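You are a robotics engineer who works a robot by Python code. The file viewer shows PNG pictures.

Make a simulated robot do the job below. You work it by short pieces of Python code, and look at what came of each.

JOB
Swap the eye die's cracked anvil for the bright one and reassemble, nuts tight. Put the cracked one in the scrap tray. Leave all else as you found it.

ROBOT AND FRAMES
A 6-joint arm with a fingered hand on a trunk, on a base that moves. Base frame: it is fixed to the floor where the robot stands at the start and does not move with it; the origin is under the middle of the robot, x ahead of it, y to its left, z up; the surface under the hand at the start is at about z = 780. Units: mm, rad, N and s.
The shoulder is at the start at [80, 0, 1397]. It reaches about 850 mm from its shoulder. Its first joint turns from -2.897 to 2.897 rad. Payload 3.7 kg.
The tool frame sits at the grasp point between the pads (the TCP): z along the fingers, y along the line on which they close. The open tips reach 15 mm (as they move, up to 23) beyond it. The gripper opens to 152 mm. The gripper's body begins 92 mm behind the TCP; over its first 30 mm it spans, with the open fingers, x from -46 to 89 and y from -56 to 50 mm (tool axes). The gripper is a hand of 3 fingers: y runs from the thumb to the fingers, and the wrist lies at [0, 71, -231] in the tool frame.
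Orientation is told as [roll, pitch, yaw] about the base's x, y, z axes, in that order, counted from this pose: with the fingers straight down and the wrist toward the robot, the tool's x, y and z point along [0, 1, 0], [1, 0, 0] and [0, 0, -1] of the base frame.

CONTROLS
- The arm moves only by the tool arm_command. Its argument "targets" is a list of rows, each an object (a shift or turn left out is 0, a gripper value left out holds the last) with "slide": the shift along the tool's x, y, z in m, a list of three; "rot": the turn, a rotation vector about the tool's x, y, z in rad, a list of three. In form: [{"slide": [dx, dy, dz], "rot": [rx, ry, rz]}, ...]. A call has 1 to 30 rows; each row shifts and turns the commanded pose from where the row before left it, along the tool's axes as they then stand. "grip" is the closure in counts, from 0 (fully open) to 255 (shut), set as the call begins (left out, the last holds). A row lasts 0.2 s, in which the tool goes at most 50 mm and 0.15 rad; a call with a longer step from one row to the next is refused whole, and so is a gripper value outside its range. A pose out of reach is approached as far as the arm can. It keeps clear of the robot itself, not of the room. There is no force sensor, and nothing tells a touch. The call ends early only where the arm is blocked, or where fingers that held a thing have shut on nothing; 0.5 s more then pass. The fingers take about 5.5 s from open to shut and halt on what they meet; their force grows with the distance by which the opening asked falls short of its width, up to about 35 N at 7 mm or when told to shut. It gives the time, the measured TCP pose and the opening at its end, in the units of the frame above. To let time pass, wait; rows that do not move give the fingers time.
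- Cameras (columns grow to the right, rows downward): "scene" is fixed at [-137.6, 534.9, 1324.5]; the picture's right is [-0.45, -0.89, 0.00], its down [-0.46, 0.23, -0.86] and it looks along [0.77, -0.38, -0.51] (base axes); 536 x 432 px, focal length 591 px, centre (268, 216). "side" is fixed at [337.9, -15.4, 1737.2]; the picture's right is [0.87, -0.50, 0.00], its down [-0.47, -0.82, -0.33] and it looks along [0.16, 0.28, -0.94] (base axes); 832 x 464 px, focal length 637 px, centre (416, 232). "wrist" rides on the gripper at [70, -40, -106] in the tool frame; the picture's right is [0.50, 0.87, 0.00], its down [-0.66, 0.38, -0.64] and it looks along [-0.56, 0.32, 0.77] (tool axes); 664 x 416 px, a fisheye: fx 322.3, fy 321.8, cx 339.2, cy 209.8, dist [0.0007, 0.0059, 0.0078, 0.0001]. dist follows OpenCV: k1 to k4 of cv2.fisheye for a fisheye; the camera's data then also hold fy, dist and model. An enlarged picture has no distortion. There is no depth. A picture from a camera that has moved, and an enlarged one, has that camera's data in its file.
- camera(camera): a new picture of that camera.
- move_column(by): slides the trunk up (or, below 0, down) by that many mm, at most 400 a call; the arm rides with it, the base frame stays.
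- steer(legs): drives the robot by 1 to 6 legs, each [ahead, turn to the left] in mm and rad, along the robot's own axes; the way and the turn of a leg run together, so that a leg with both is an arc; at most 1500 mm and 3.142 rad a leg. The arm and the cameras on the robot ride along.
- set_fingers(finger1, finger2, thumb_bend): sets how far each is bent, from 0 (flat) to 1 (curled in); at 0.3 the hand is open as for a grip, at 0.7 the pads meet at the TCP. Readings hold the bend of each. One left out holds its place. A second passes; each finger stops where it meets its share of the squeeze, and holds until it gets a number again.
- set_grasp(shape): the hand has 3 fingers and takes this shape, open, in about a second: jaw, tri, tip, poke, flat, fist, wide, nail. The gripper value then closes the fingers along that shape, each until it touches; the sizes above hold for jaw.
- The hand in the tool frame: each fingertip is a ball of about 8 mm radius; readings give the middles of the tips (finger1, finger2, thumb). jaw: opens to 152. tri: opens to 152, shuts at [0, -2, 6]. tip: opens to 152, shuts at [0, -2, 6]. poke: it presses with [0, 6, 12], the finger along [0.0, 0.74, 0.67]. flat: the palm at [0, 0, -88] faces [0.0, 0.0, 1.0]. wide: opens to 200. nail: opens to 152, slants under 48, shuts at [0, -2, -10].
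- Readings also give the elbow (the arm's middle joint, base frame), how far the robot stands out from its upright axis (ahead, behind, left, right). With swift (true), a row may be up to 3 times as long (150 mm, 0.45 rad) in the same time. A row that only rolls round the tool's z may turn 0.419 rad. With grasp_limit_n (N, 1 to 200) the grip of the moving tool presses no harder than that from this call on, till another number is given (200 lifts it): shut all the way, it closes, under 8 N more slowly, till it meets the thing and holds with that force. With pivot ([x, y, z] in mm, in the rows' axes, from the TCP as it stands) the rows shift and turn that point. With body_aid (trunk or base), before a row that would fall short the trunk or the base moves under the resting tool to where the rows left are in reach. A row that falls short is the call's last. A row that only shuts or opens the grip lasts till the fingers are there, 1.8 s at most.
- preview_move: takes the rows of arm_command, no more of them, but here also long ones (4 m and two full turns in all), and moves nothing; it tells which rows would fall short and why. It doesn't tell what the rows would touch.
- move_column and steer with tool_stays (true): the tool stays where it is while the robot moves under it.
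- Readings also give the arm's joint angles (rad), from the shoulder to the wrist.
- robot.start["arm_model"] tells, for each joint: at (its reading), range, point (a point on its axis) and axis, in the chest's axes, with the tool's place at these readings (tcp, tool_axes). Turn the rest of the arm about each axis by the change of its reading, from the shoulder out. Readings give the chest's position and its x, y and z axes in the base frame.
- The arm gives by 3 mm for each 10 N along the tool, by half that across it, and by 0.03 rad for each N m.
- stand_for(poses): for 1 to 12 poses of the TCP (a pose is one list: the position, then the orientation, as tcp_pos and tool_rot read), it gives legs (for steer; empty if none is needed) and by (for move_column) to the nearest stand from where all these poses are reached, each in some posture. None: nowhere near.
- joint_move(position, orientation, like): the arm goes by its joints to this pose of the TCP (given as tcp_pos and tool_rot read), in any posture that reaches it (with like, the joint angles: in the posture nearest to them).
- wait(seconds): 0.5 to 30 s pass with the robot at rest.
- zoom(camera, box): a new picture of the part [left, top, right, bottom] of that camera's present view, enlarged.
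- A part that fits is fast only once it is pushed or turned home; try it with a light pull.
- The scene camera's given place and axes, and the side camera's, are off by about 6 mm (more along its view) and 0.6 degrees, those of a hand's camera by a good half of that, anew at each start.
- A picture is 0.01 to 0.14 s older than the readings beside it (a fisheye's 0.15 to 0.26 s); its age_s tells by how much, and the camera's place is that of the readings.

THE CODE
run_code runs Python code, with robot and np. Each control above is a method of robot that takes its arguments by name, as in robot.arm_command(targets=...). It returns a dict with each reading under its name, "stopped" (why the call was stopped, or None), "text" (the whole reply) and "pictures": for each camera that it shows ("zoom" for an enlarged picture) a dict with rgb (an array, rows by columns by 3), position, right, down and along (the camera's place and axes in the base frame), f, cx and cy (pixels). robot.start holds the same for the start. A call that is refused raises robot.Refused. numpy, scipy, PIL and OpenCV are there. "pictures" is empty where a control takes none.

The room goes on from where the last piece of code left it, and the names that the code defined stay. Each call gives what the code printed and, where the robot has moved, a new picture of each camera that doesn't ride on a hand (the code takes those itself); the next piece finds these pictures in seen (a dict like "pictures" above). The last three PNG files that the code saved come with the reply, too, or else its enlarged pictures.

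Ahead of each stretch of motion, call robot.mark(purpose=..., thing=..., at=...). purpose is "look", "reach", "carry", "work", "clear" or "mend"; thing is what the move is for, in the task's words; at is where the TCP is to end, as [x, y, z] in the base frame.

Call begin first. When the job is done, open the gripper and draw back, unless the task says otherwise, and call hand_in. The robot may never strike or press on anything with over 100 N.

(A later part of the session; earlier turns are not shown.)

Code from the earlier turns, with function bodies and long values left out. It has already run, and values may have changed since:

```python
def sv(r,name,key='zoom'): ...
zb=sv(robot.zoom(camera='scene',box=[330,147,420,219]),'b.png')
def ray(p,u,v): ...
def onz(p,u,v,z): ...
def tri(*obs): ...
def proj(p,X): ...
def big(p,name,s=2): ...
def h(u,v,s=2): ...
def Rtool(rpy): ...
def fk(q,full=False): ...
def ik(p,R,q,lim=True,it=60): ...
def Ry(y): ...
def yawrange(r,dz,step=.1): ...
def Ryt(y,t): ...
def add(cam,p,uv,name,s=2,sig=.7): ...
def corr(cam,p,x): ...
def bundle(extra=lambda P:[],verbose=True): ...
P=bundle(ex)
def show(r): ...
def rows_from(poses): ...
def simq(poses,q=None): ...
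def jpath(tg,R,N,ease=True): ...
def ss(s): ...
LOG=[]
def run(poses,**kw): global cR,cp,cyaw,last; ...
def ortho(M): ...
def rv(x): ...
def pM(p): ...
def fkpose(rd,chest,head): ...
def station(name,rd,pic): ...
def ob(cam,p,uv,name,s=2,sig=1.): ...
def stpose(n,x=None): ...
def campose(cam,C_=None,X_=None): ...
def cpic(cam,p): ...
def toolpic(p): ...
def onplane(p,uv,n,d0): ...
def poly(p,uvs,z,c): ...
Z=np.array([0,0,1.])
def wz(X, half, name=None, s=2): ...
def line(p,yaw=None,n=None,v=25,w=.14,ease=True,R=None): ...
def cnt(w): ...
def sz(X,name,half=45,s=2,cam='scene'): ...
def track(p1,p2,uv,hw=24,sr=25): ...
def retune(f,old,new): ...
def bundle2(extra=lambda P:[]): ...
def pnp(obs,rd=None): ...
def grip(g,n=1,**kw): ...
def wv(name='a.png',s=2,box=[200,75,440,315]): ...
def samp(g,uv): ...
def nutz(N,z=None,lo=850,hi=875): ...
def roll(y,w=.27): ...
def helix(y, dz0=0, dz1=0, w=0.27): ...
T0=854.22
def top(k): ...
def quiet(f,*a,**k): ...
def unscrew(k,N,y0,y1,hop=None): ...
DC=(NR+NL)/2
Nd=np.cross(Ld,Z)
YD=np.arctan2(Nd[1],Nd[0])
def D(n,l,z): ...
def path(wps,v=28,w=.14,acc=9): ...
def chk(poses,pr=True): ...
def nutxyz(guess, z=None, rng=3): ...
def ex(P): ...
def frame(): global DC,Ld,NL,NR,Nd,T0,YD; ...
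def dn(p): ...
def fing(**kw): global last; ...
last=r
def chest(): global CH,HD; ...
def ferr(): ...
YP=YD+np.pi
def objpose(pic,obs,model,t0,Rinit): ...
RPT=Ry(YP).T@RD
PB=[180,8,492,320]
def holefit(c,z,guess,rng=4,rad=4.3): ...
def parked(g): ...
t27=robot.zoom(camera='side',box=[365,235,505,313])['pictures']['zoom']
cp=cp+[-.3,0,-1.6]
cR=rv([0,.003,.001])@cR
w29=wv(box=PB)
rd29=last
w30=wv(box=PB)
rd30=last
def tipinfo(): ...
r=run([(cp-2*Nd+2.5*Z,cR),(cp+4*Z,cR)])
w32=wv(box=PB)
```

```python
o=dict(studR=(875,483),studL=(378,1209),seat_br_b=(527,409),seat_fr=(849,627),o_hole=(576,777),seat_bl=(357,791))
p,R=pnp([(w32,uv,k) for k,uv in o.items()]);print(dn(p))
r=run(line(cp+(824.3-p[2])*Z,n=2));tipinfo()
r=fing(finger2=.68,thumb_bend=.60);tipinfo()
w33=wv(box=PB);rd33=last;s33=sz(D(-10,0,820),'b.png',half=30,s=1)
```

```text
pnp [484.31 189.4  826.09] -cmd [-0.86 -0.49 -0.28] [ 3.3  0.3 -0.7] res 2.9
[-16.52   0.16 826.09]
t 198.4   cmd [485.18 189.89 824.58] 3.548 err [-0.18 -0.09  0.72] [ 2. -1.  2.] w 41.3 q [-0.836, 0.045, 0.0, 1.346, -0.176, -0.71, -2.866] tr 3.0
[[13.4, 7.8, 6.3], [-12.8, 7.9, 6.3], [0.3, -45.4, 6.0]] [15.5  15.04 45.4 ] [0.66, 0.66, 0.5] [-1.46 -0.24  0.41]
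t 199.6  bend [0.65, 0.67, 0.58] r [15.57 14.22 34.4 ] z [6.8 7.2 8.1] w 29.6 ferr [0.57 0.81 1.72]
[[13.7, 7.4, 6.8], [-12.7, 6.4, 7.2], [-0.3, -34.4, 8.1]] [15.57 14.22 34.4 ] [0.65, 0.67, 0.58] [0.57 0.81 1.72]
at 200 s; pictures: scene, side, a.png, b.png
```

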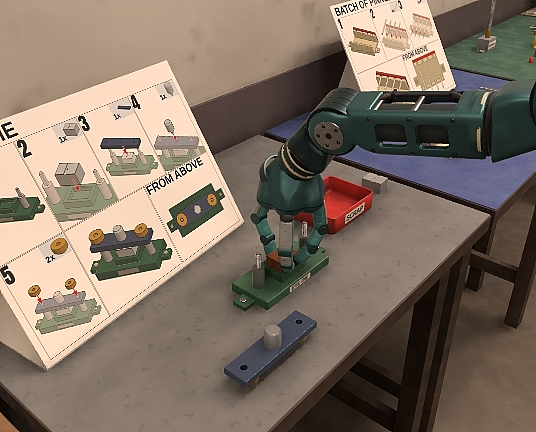

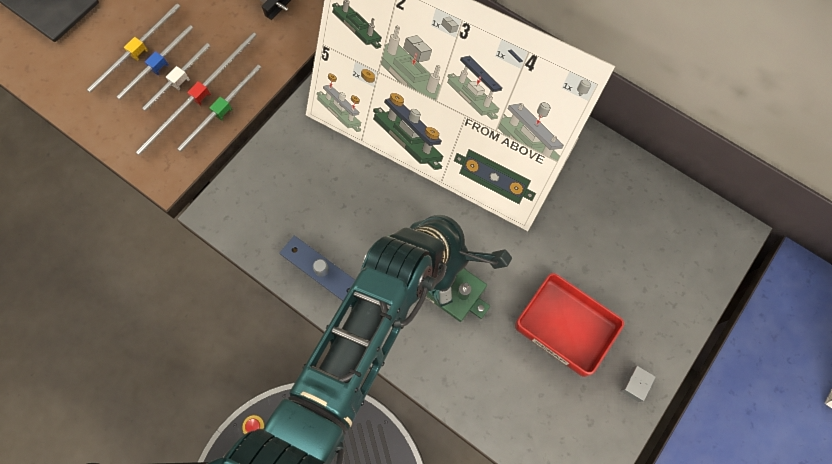

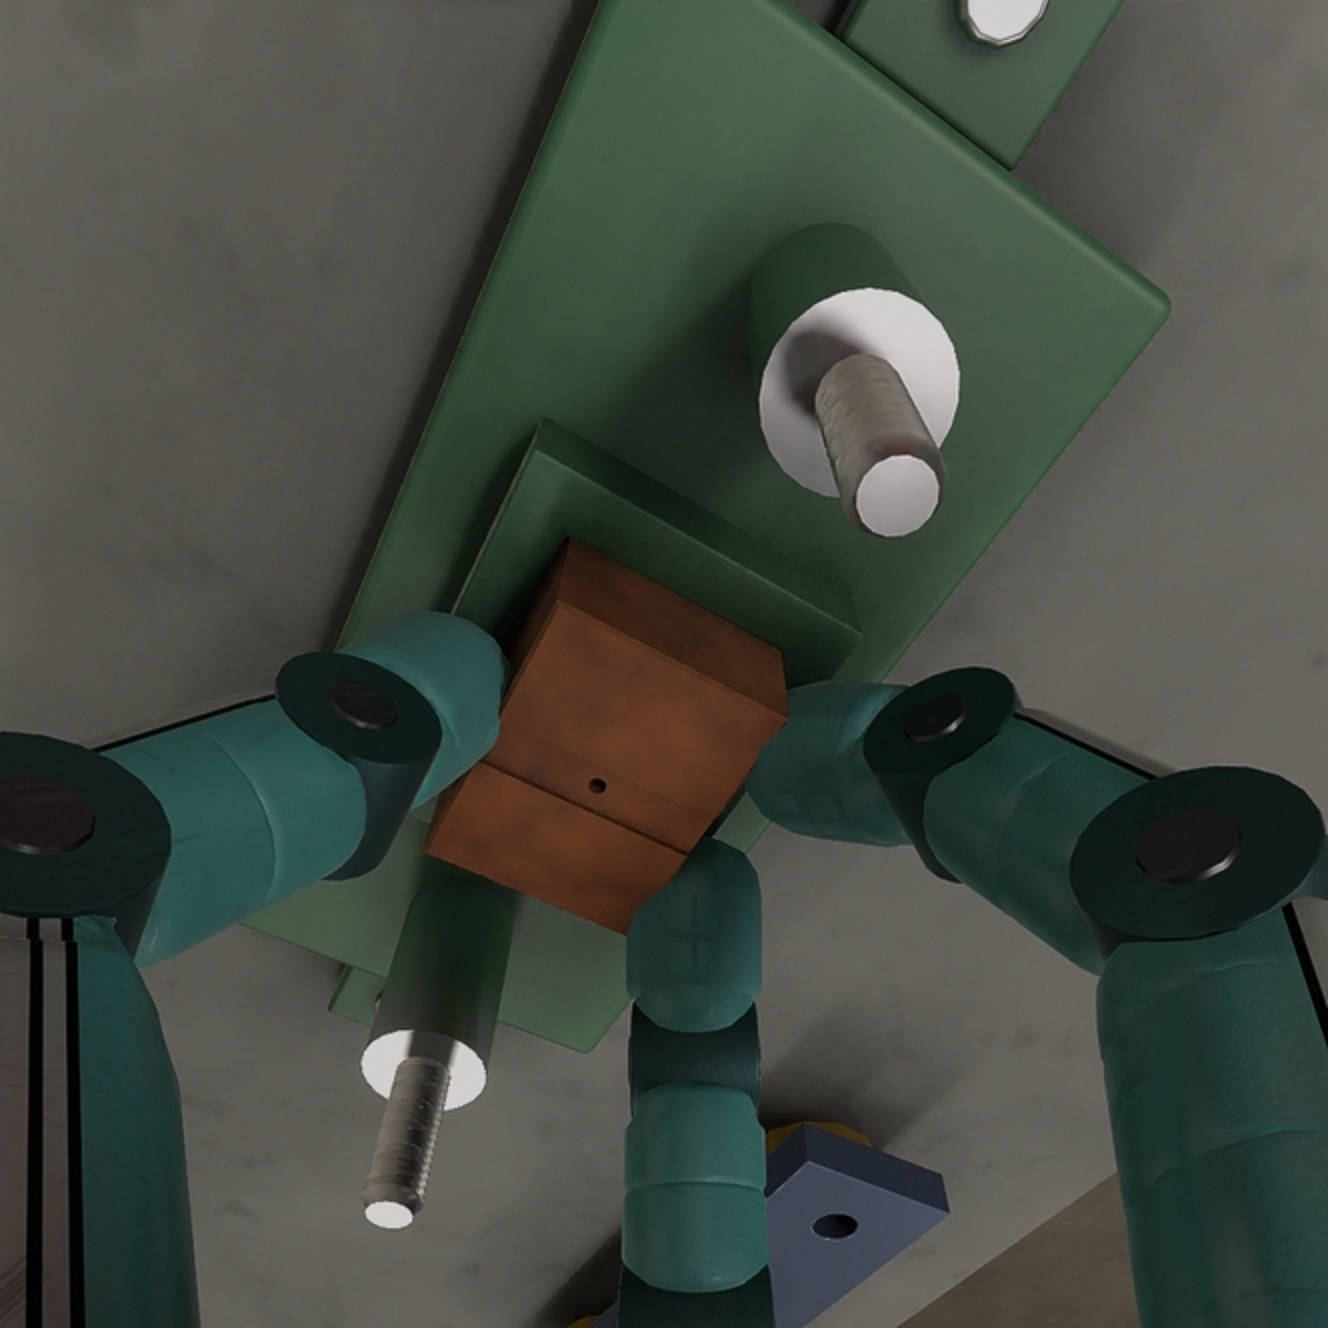

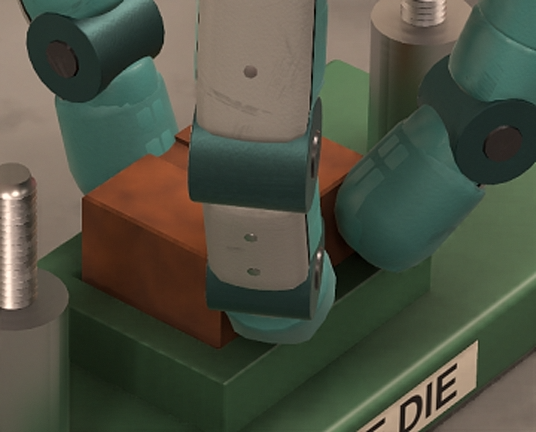

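```python
tT=robot.zoom(camera='side',box=[480,265,680,405])['pictures']['zoom']
robot.mark(purpose='carry',thing='cracked anvil',at=[628,30,812])
r=run([(cp+1.5*Nd+1.5*Z,cR),(cp+1.8*Nd+5*Z,cR),(cp+1.8*Nd+10*Z,cR),(cp+1.8*Nd+14*Z,cR)]);tipinfo()
w34=wv(box=PB);rd34=last;s34=sz(D(-10,0,825),'b.png',half=35,s=1);big(tT,'c.png',1)
```

```text
t 201.0   cmd [486.83 190.6  838.58] 3.548 err [0.27 0.7  0.82] [ 2. -1.  2.] w 29.9 q [-0.834, 0.04, 0.0, 1.412, -0.164, -0.768, -2.883] tr 3.0
[[14.5, 9.7, 6.3], [-12.7, 6.4, 7.2], [0.2, -33.0, 6.0]] [17.45 14.22 33.  ] [0.65, 0.67, 0.58] [0.02 0.2  1.83]
at 201 s; pictures: scene, side, a.png, b.png, c.png
```

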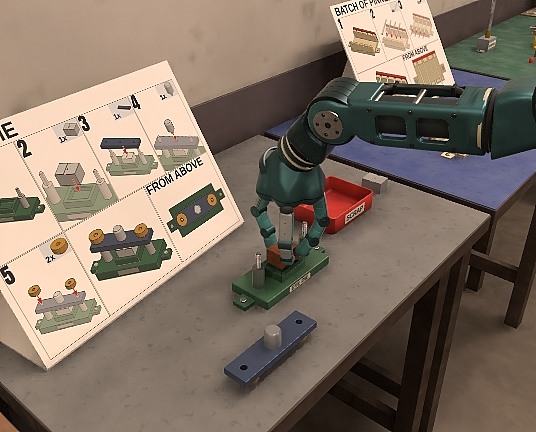

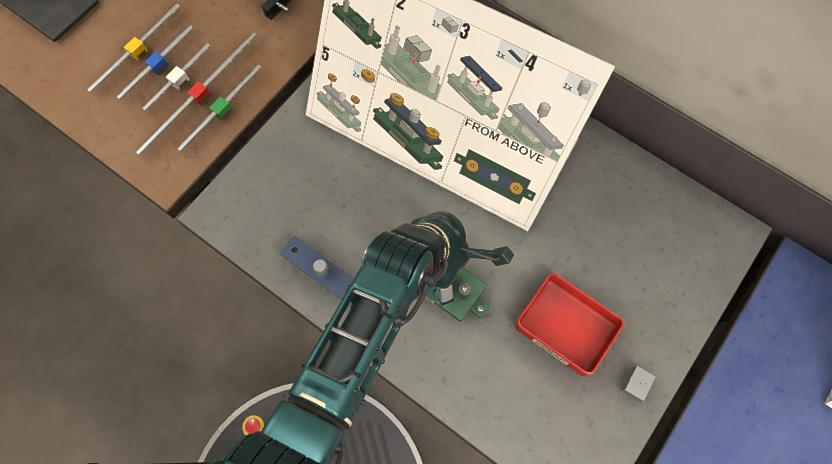

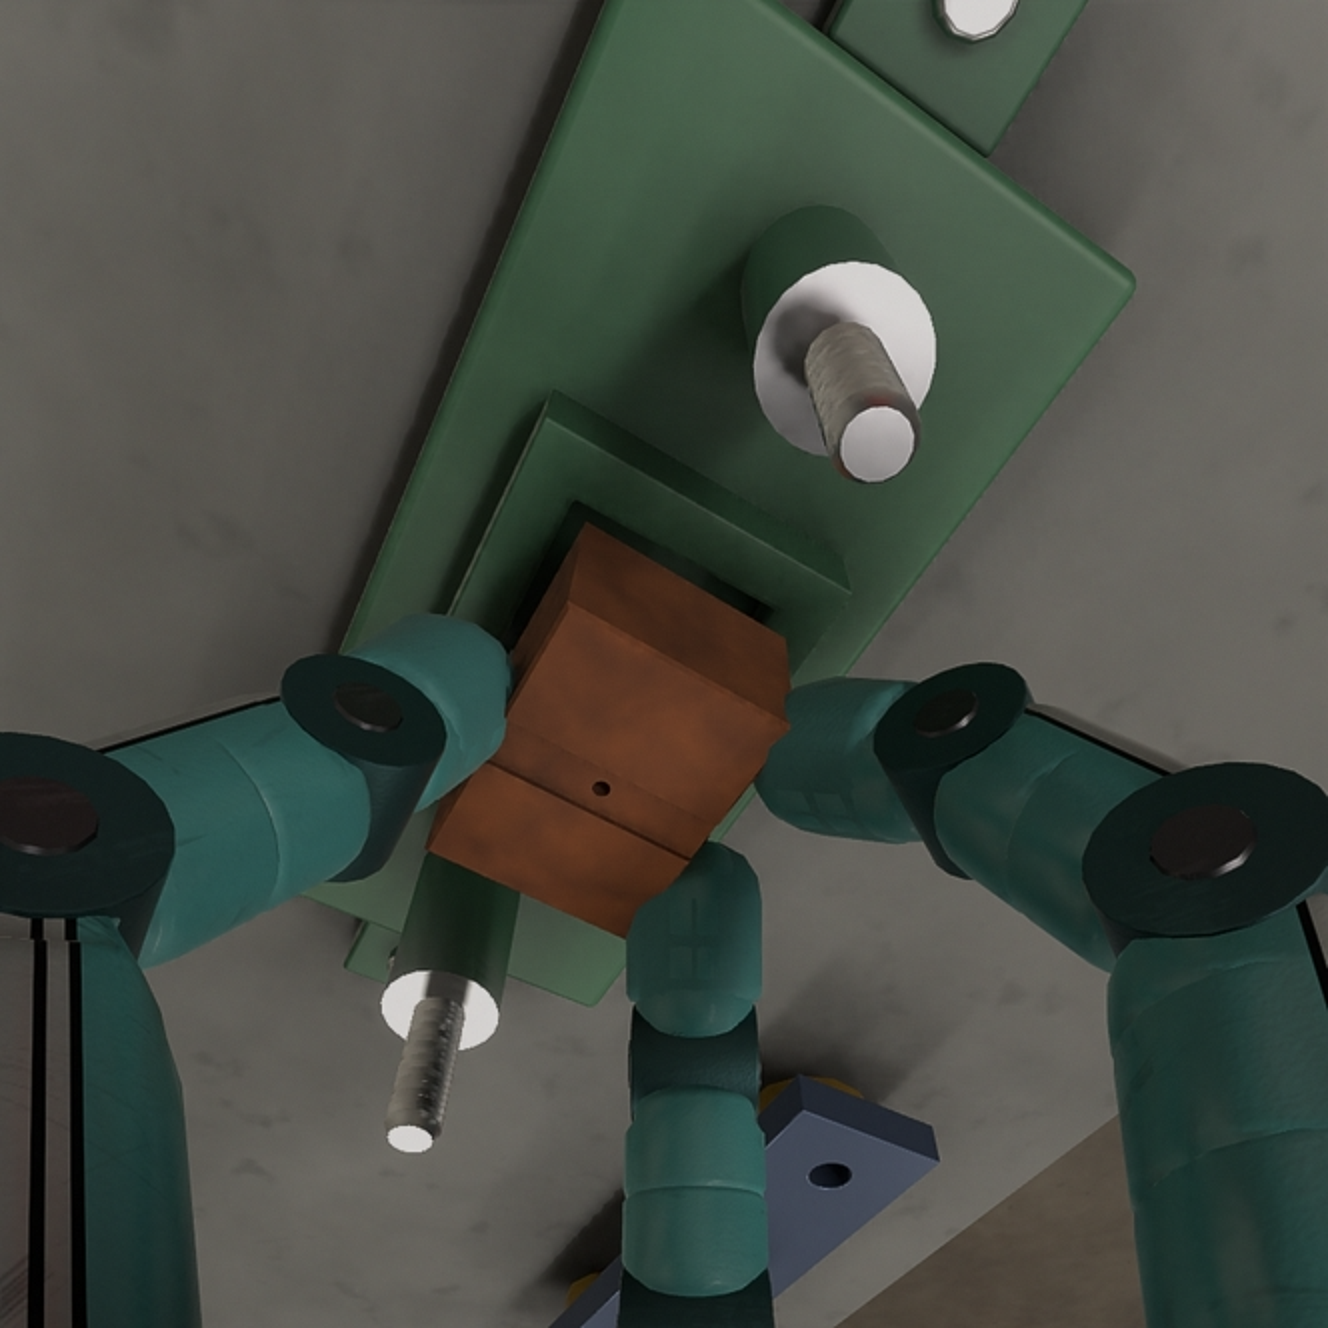

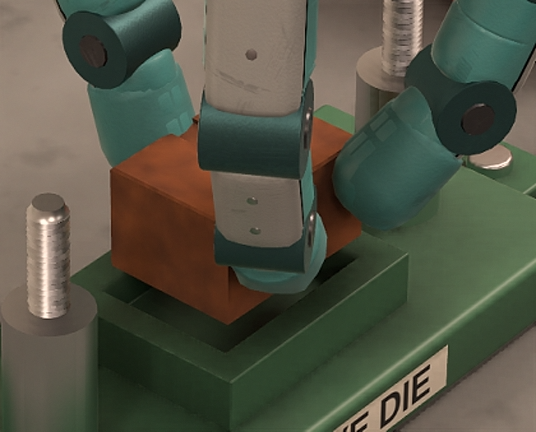

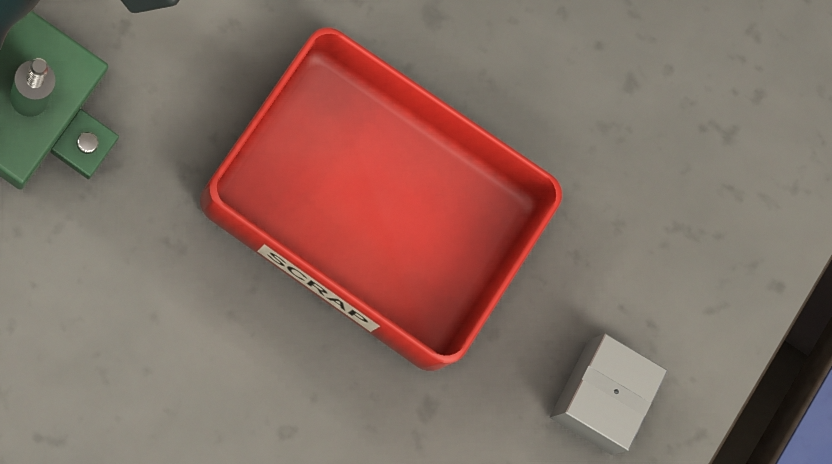

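```python
ANM=dict(fl=(-15,20,0),fr=(-15,-20,0),bl=(15,20,0),br=(15,-20,0),hole=(0,0,-.5),br_b=(15,-20,-23.4),fr_b=(-15,-20,-23.4))
objpose(w33,dict(fr=(790,718),bl=(425,850),br=(559,599),hole=(597,786)),ANM,[0,-14,2],RPT)
objpose(w34,dict(fr=(790,723),bl=(426,850),br=(567,601),hole=(601,789),br_b=(587,521),fr_b=(786,637)),ANM,[0,-14,2],RPT)
c_=cpic('side',tT)
print(tri((c_,460,359),(cpic('scene',zb),256,267)))
cor=np.array([onz(c_,*uv,816) for uv in [(321,23),(567,189),(453,371),(204,197)]]);TC=cor.mean(0)*[1,1,0];print(cor,TC)
print(dn(TC),[dn(c) for c in cor])
YT=2.0;ty=np.array([np.cos(YT),np.sin(YT),0]);tgt=TC+15*ty
poses=path([(D(-10,-3,880),YP-.12),(D(15,-70,912),2.9),(tgt+925*Z,YT)])
if chk(poses):
    robot.mark(purpose='carry',thing='cracked anvil',at=list(map(float,tgt+811*Z)))
    r=run(poses)
    def column(by):
        global last,cp
        r=robot.move_column(by=by);last=r;cp=cp+by*Z;LOG.append((cp.copy(),cR.copy(),r));print(r['stopped'],r['tcp_pos'],cp,r['trunk travel left (down, up)'],ferr());return r
    r=column(-100);tipinfo()
    w35=wv(box=[140,8,532,400],s=1);s35=sz(cp,'b.png',half=55)
```

```text
in tool [ -0.01 -13.76   3.47] rot deg [-0.3  -0.05 -0.11] res 0.7
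in tool [ -0.22 -13.28   3.53] rot deg [-2.22 -0.26  0.57] res 1.5
(array([616.42, -49.08, 812.55]), [1.11, 1.11])
[[648.99 105.73 816.  ]
 [699.94 -11.68 816.  ]
 [610.66 -50.8  816.  ]
 [559.67  65.84 816.  ]] [629.81  27.27   0.  ]
[  53.06 -206.28    0.  ] [array([ 101.68, -141.79,  816.  ]), array([ 102.08, -269.79,  816.  ]), array([   4.6 , -270.43,  816.  ]), array([   3.86, -143.13,  816.  ])]
[-13.68   0.22 843.32  -2.74] [ 1.42 -0.78 -2.87  0.  ]
[-13.1   -0.27 856.21  -2.76] [ 1.48 -0.83 -2.85  0.  ]
[-10.57  -2.48 877.04  -2.84] [ 1.56 -0.93 -2.76  0.  ]
[ -4.81 -14.32 892.41  -2.97] [ 1.6  -1.02 -2.64  0.  ]
[  1.72 -32.01 900.96  -3.11] [ 1.6  -1.08 -2.54  0.  ]
[  8.25 -50.57 907.21   3.04] [ 1.6  -1.13 -2.45  0.01]
[ 14.55 -68.69 911.73   2.91] [ 1.57 -1.18 -2.35  0.01]
[ 20.5  -86.19 915.11   2.78] [ 1.54 -1.23 -2.26  0.01]
[  26.3  -103.92  918.08    2.64] [ 1.5  -1.28 -2.17  0.01]
[  31.95 -121.84  920.58    2.51] [ 1.45 -1.33 -2.08  0.01]
[  37.51 -139.92  922.56    2.38] [ 1.39 -1.38 -1.99  0.01]
[  42.83 -157.61  923.94    2.25] [ 1.33 -1.42 -1.9   0.  ]
[  47.05 -171.9   924.65    2.14] [ 1.26 -1.45 -1.83  0.01]
[  50.09 -182.28  924.92    2.07] [ 1.21 -1.47 -1.77  0.  ]
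[  51.97 -188.73  924.99    2.02] [ 1.18 -1.48 -1.74  0.  ]
[  52.71 -191.29  925.      2.  ] [ 1.16 -1.48 -1.72  0.  ]
16 rows ok q4min 1.16 q6min -1.48 |q7| 2.87
t 204.5   cmd [623.57  40.91 925.  ] 2.0 err [0.13 0.09 2.1 ] [ 2. -2. -3.] w 29.6 q [-0.503, 0.435, 0.0, 1.176, -0.686, -1.491, -1.726] tr 3.0
None [622.2, 41.5, 827.0] [623.57  40.91 825.  ] [-737.0, 103.0] [-1.12  0.74  0.69]
[[14.6, 9.3, 6.9], [-12.7, 6.4, 7.2], [-0.4, -33.3, 7.9]] [17.31 14.22 33.3 ] [0.65, 0.67, 0.58] [-1.12  0.74  0.69]
at 206 s; pictures: scene, side, a.png, b.png
```

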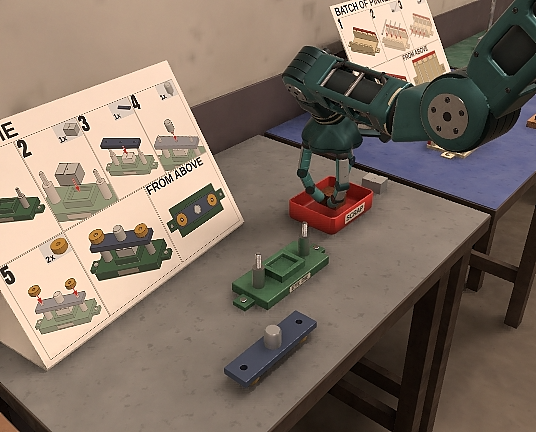

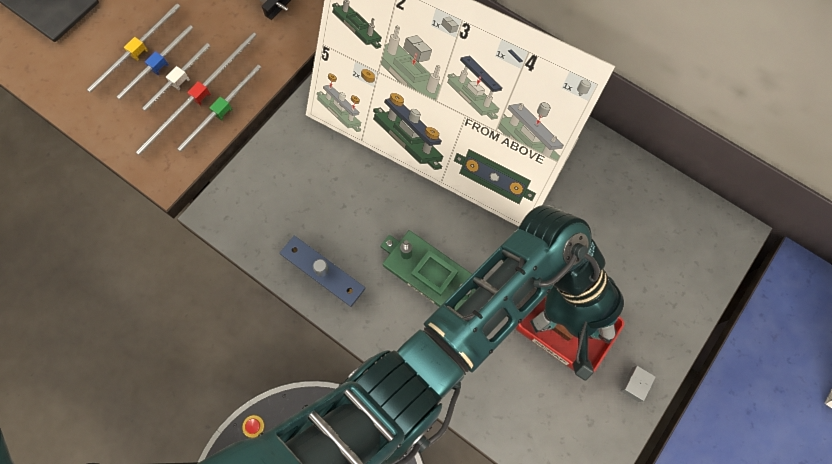

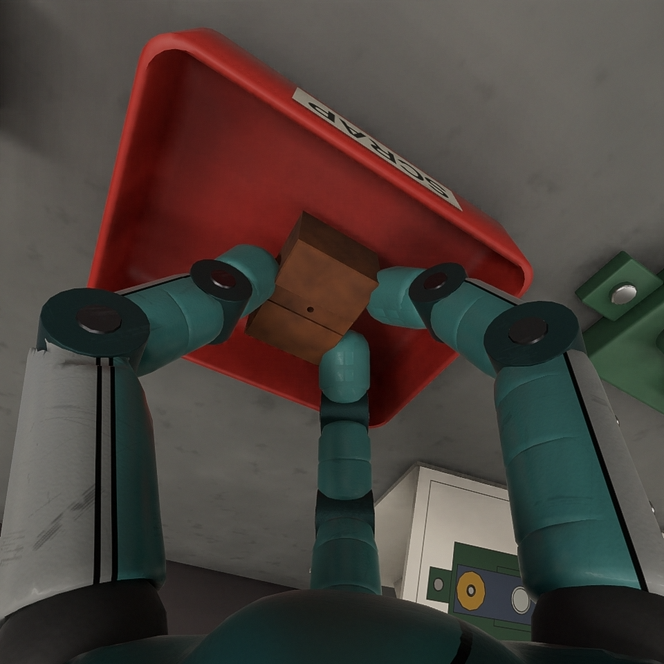

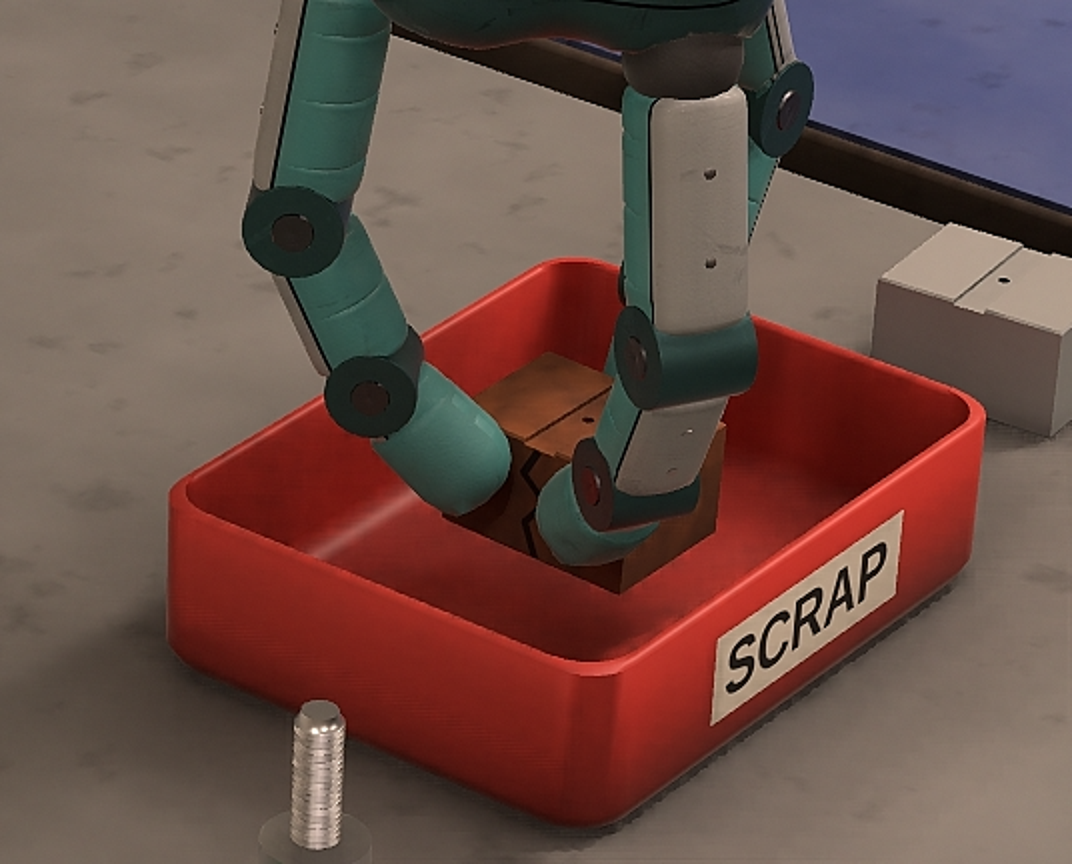

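```python
poses=line(cp-15*Z,n=5)
if chk(poses,False):
    r=run(poses);tipinfo()
    robot.mark(purpose='clear',thing='cracked anvil',at=list(map(float,cp+50*Z)))
    r=fing(finger1=.66,finger2=.66,thumb_bend=.49)
    w36=wv('c.png',box=PB,s=1)
    t36=robot.zoom(camera='side',box=[365,235,505,313])['pictures']['zoom'];big(t36,'a.png');s36=sz(DC+815*Z,'b.png',half=45)
```

```text
5 rows ok q4min 1.09 q6min -1.48 |q7| 1.72
t 207.4   cmd [623.57  40.91 810.  ] 2.0 err [ 0.33 -0.51  0.5 ] [ 1. -0. -0.] w 29.6 q [-0.501, 0.443, 0.0, 1.105, -0.691, -1.44, -1.688] tr 103.0
[[14.6, 9.3, 6.9], [-12.7, 6.4, 7.2], [-0.4, -33.3, 7.9]] [17.31 14.22 33.3 ] [0.65, 0.67, 0.58] [-0.17 -0.66  1.53]
t 208.7  bend [0.65, 0.66, 0.5] r [16.96 14.67 48.5 ] z [7.2 7.2 7.1] w 44.1 ferr [0.41 0.03 1.28]
at 209 s; pictures: scene, side, c.png, a.png, b.png
```

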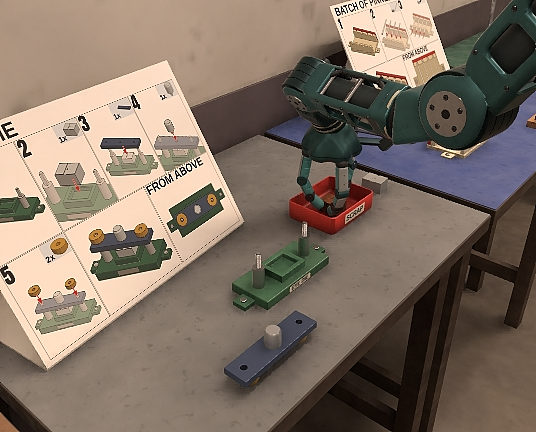

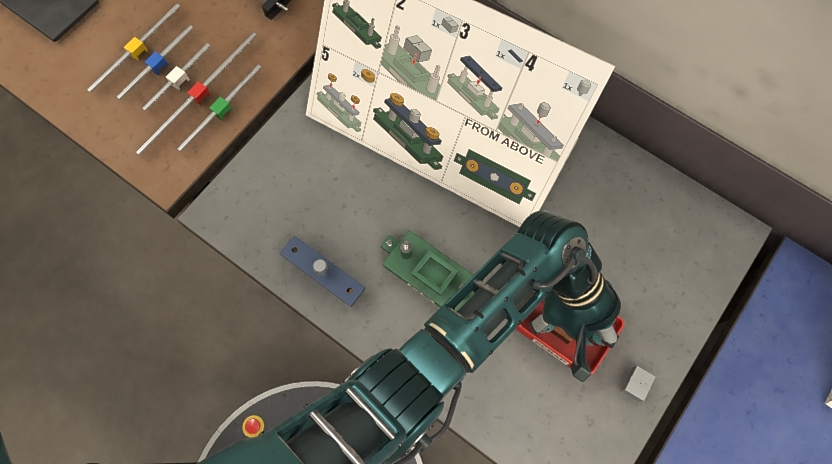

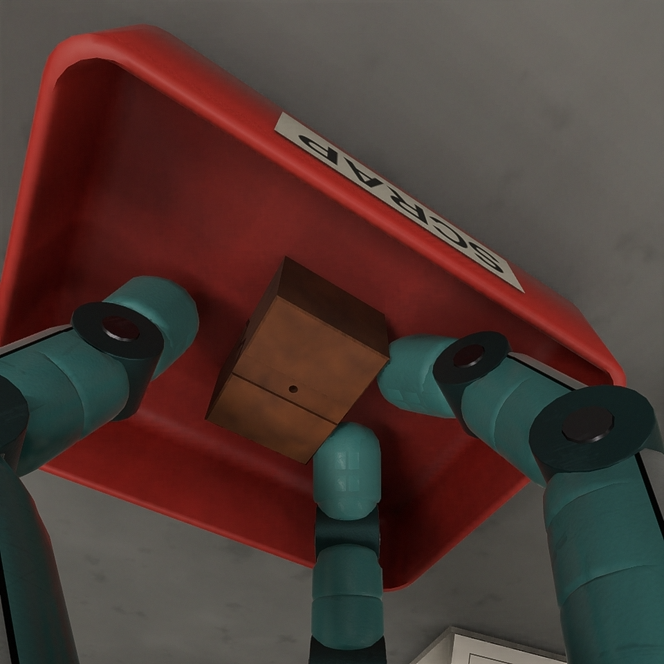

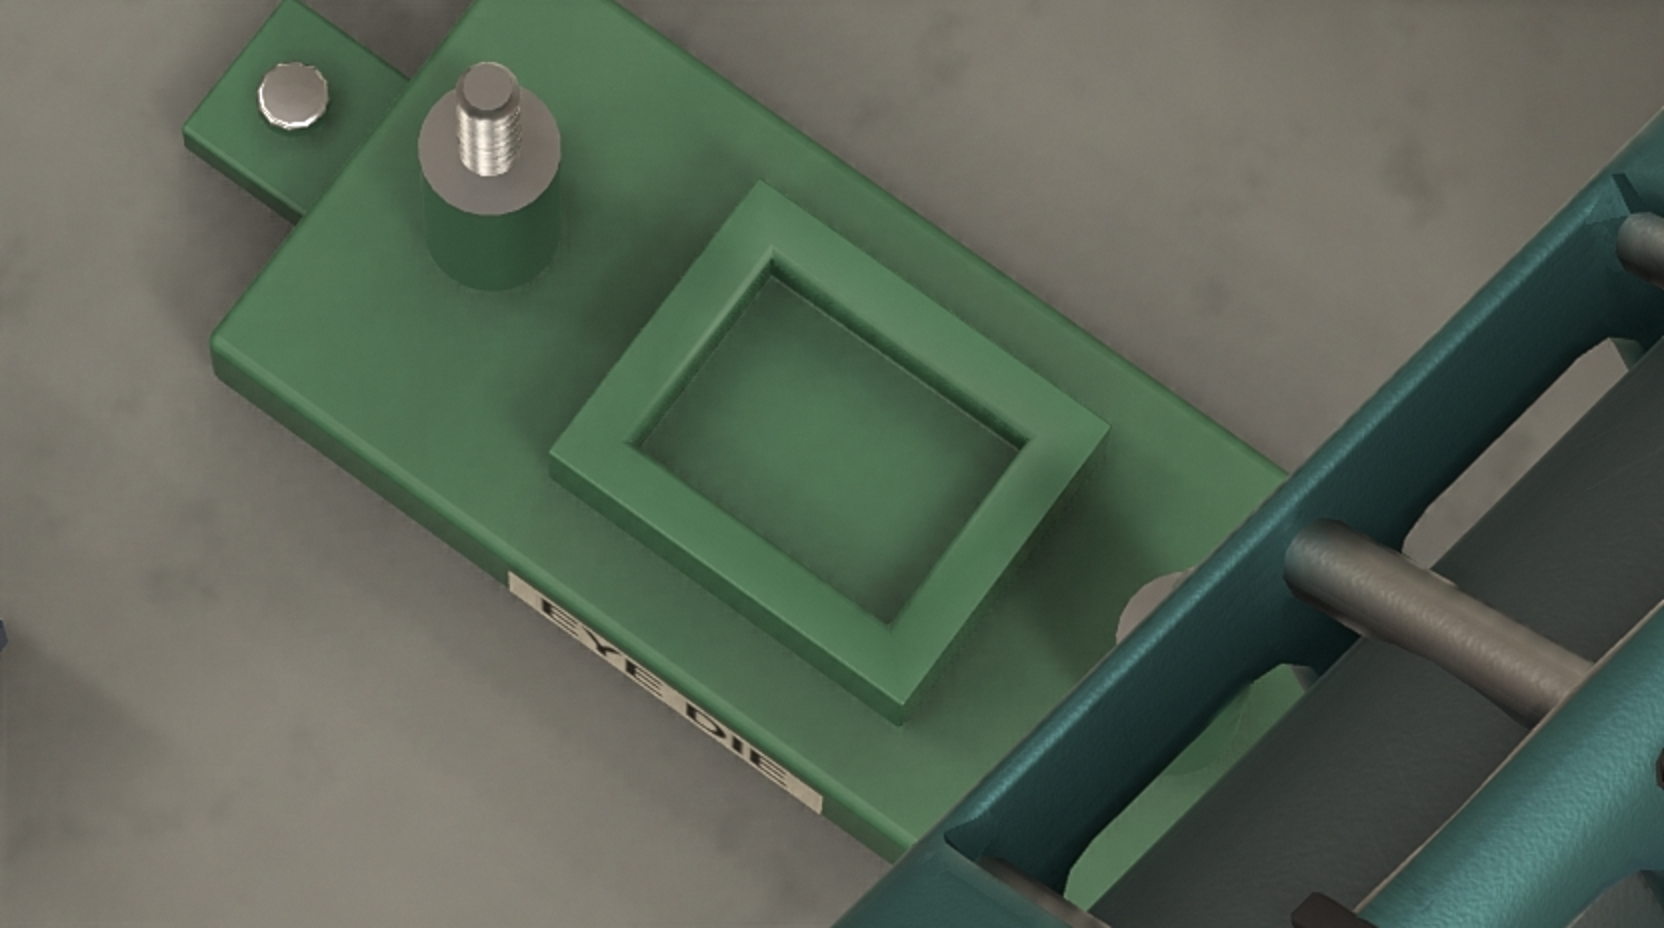

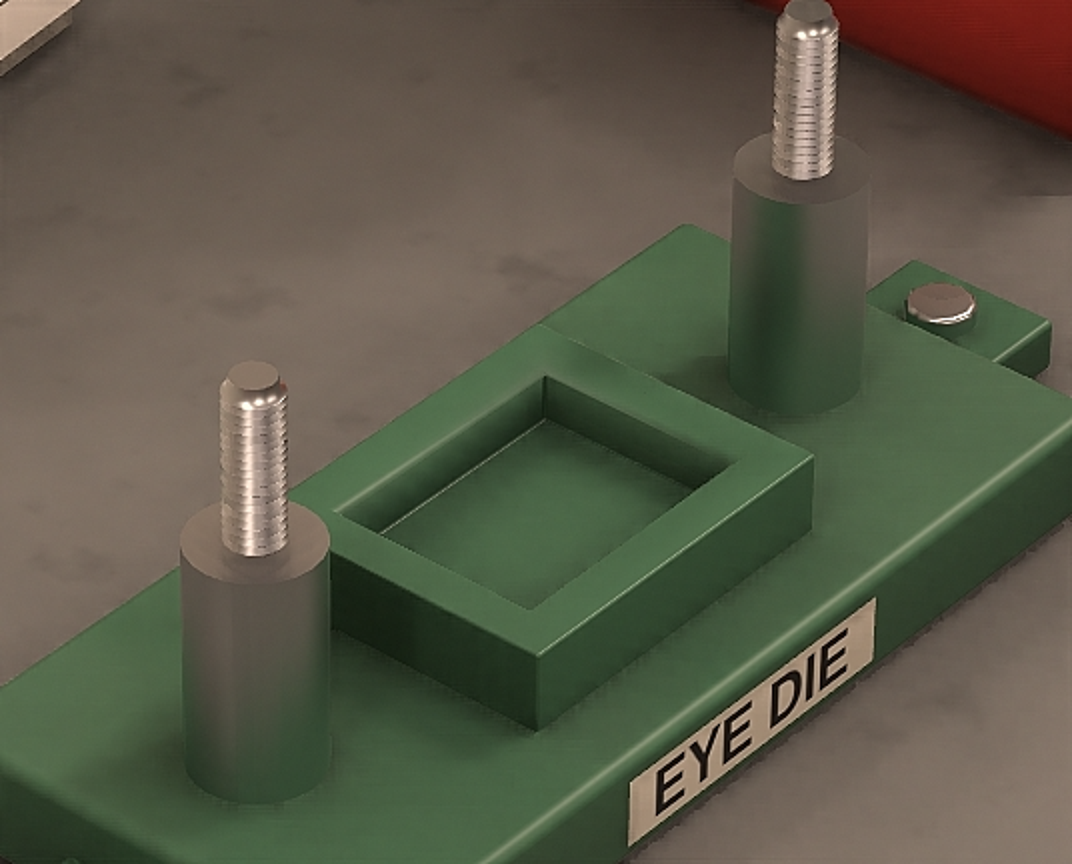

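```python
for k,uv in dict(seat_fl=(540,657),seat_fr=(813,457),seat_fl_b=(538,731),seat_fr_b=(811,528),seat_br=(541,324),studL=(254,376),boltR=(942,300)).items(): ob('scene',s36,uv,k)
for k,uv in dict(studL=(488,88),studR=(1205,593),boltL=(293,95),boltR=(1379,866)).items(): ob('side',t27,uv,k)
old=DC.copy(),T0
bundle2(ex);frame();print(DC-old[0],T0-old[1],YD)
for k in sorted(P):
    if k[:2] in('se','st','o_','bo'): print(k,dn(P[k]))
AC=np.mean([P[k] for k in('a1','a2','a3','a4')],0);d=P['a1']+P['a2']-P['a3']-P['a4'];YA=np.arctan2(d[1],d[0])+np.pi/2;print(AC,YA,P['ahole'],P['a3b'])
ay=np.array([np.cos(YA),np.sin(YA),0]);GB=AC+19*ay+2*Z
poses=path([(cp+3*ty+5*Z,YT),(cp+3*ty+26*Z,YT),((cp+GB)/2*[1,1,0]+850*Z,2.03),(GB+28*Z,YA),(GB,YA)])
if chk(poses,False):
    robot.mark(purpose='reach',thing='bright anvil',at=list(map(float,GB)))
    r=run(poses);tipinfo();w37=wv(box=PB);rd37=last;s37=sz(AC,'b.png',half=45,s=1)
```

```text
cost 46.9 229 wrist [-1.38 -1.74 -2.29] [ 0.01 -0.15  0.07]
worst [('s18', 'studL', 1.6), ('scene', 'seat_fl', 1.5), ('side', 'seat_fl', 1.5), ('scene', 'a2', 1.3)]
[ 0.25 -0.04  0.  ] -0.5629579181543249 0.40592330693108897
boltL [ -0.11  86.94 790.11]
boltR [  0.04 -86.89 790.13]
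o_bl [ 14.77  19.74 822.65]
o_fl [-14.97  19.9  822.85]
o_fr [-14.9  -19.83 822.54]
o_hole [ -0.07   0.01 822.27]
seat_bl [ 22.48  27.29 807.66]
seat_br [ 22.34 -27.86 807.29]
seat_br_b [ 23.02 -28.26 797.91]
seat_fl [-22.74  27.61 807.25]
seat_fl_b [-22.77  27.69 795.76]
seat_fr [-22.51 -27.7  806.82]
seat_fr_b [-22.54 -27.85 795.42]
studL [ -0.    53.86 852.08]
studR [ -0.   -53.86 852.2 ]
[670.6  -94.17 803.68] 2.063105183814417 [670.67 -94.16 802.9 ] [646.54 -90.24 780.28]
12 rows ok q4min 0.92 q6min -1.52 |q7| 1.99
t 211.6   cmd [661.61 -77.43 805.68] 2.063 err [ 0.49 -0.07  1.32] [-3.  2.  2.] w 43.0 q [-0.229, 0.529, 0.0, 0.939, -0.658, -1.168, -1.911] tr 103.0
[[13.9, 8.4, 5.8], [-12.8, 7.3, 6.9], [0.4, -48.0, 7.4]] [16.24 14.74 48.  ] [0.66, 0.66, 0.49] [0.22 0.06 1.92]
at 212 s; pictures: scene, side, a.png, b.png
```

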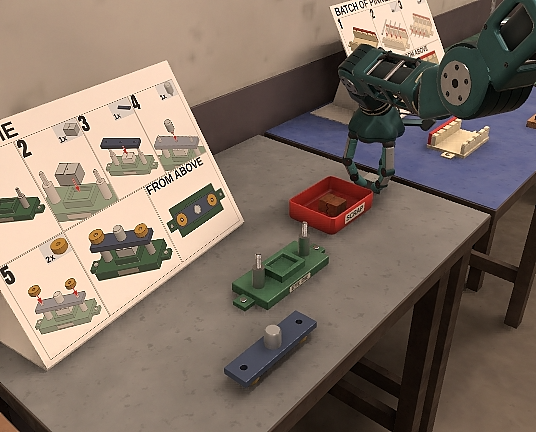

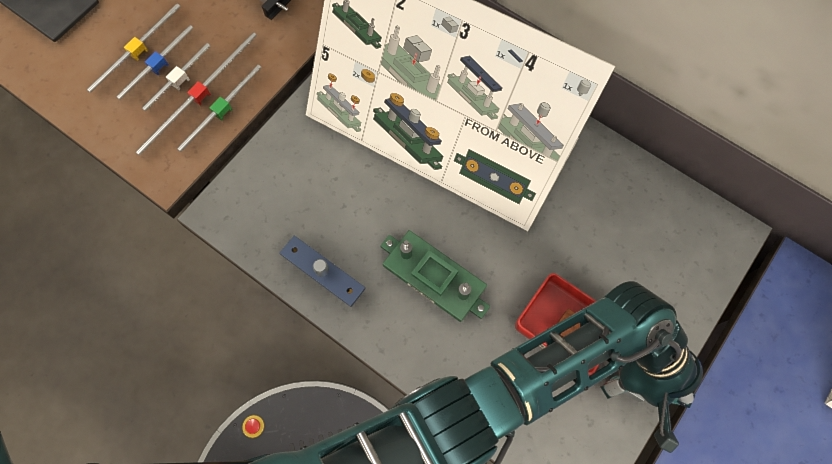

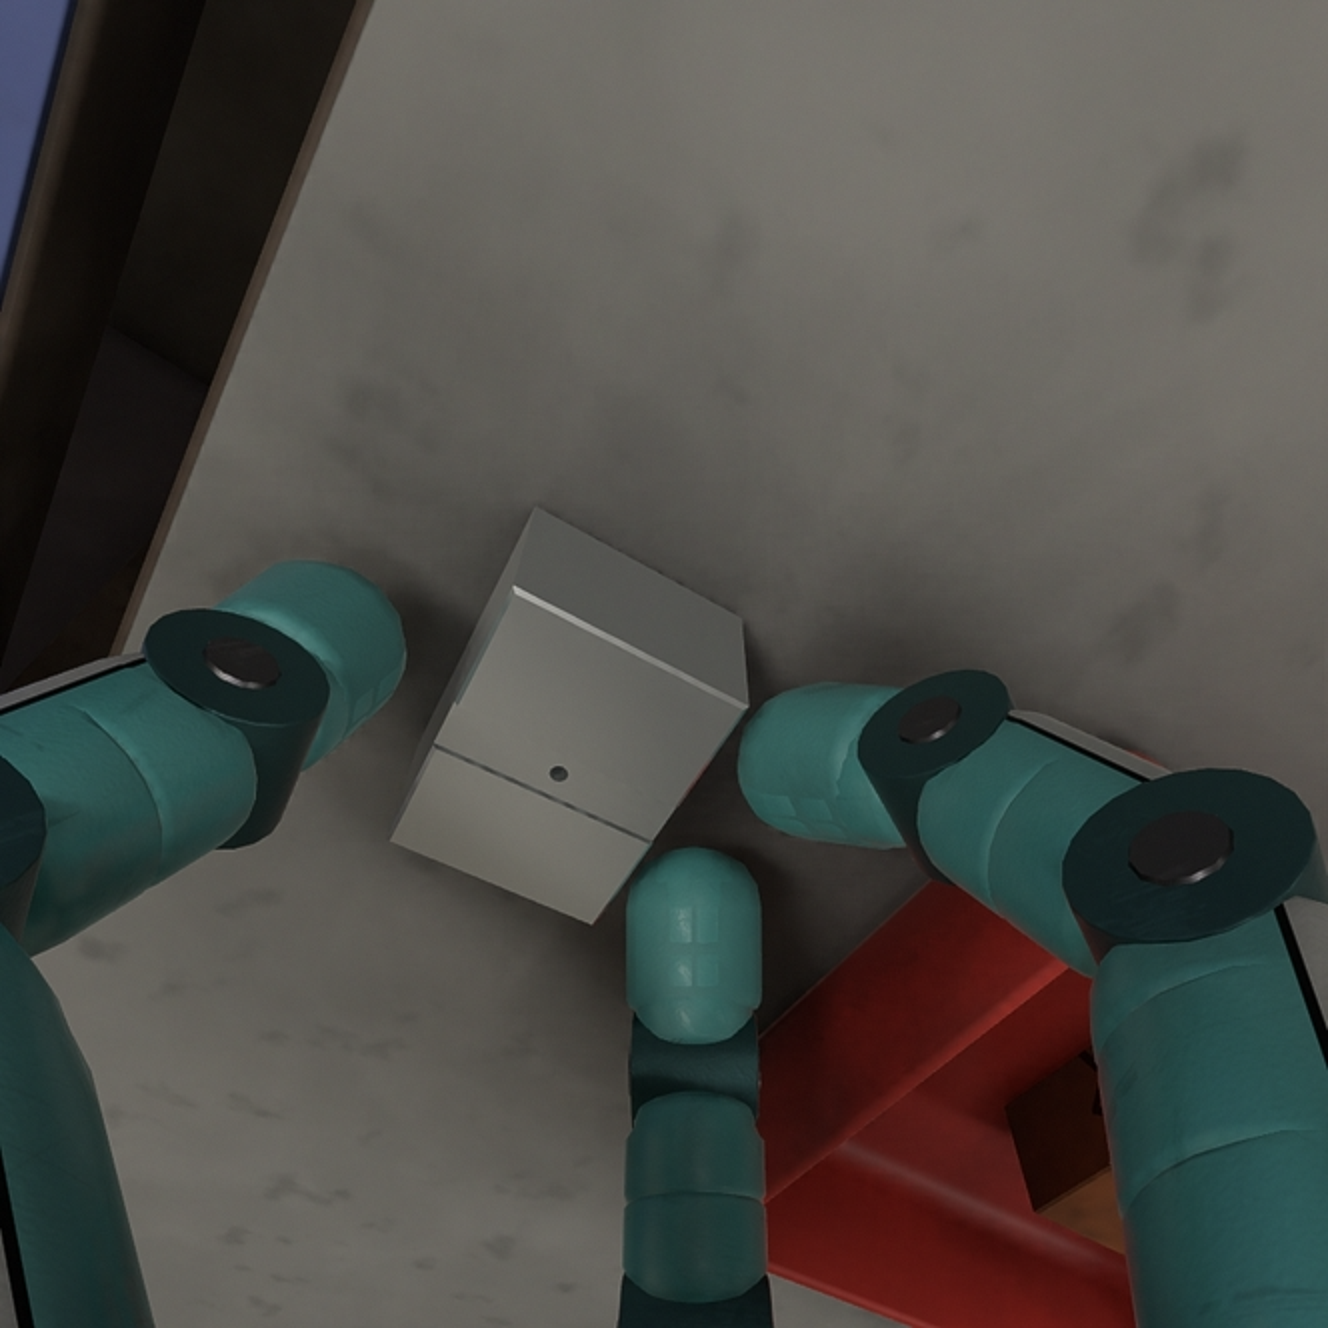

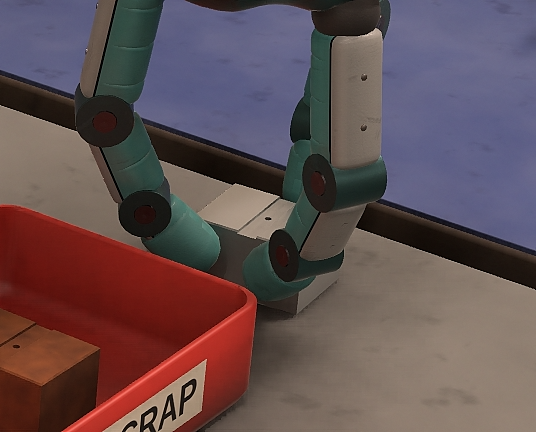

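```python
ANM=dict(fl=(-14.95,19.9,0),fr=(-14.95,-19.9,0),bl=(14.95,19.9,0),br=(14.95,-19.9,0),hole=(0,0,-.55),br_b=(14.95,-19.9,-23.4),fr_b=(-14.95,-19.9,-23.4))
t,R=objpose(w37,dict(fr=(749,706),fl=(593,925),bl=(390,840),br=(515,586),hole=(559,773),br_b=(535,506),fr_b=(742,618)),ANM,[0,-14,2],RPT)
e=t-[0,-15.6,2.7];print(e)
r=run(line(cp+cR@e,n=2))
robot.mark(purpose='work',thing='bright anvil: grip',at=list(map(float,cp)))
r=fing(finger1=.675,finger2=.675,thumb_bend=.60);tipinfo()
w38=wv(box=PB);rd38=last
```

```text
in tool [ -1.25 -18.46   4.11] rot deg [-0.16 -0.2  -0.07] res 1.1
[-1.25 -2.86  1.41]
t 212.4   cmd [664.07 -79.36 804.27] 2.063 err [-0.27 -0.64  0.93] [-1.  0. -2.] w 43.0 q [-0.222, 0.541, 0.0, 0.909, -0.66, -1.152, -1.901] tr 103.0
t 213.7  bend [0.66, 0.66, 0.58] r [15.14 14.33 33.81] z [6.5 7.1 7.7] w 28.7 ferr [-0.83 -1.05  1.24]
[[13.1, 7.6, 6.5], [-12.5, 7.0, 7.1], [0.6, -33.8, 7.7]] [15.14 14.33 33.81] [0.66, 0.66, 0.58] [-0.83 -1.05  1.24]
at 214 s; pictures: scene, side, a.png
```

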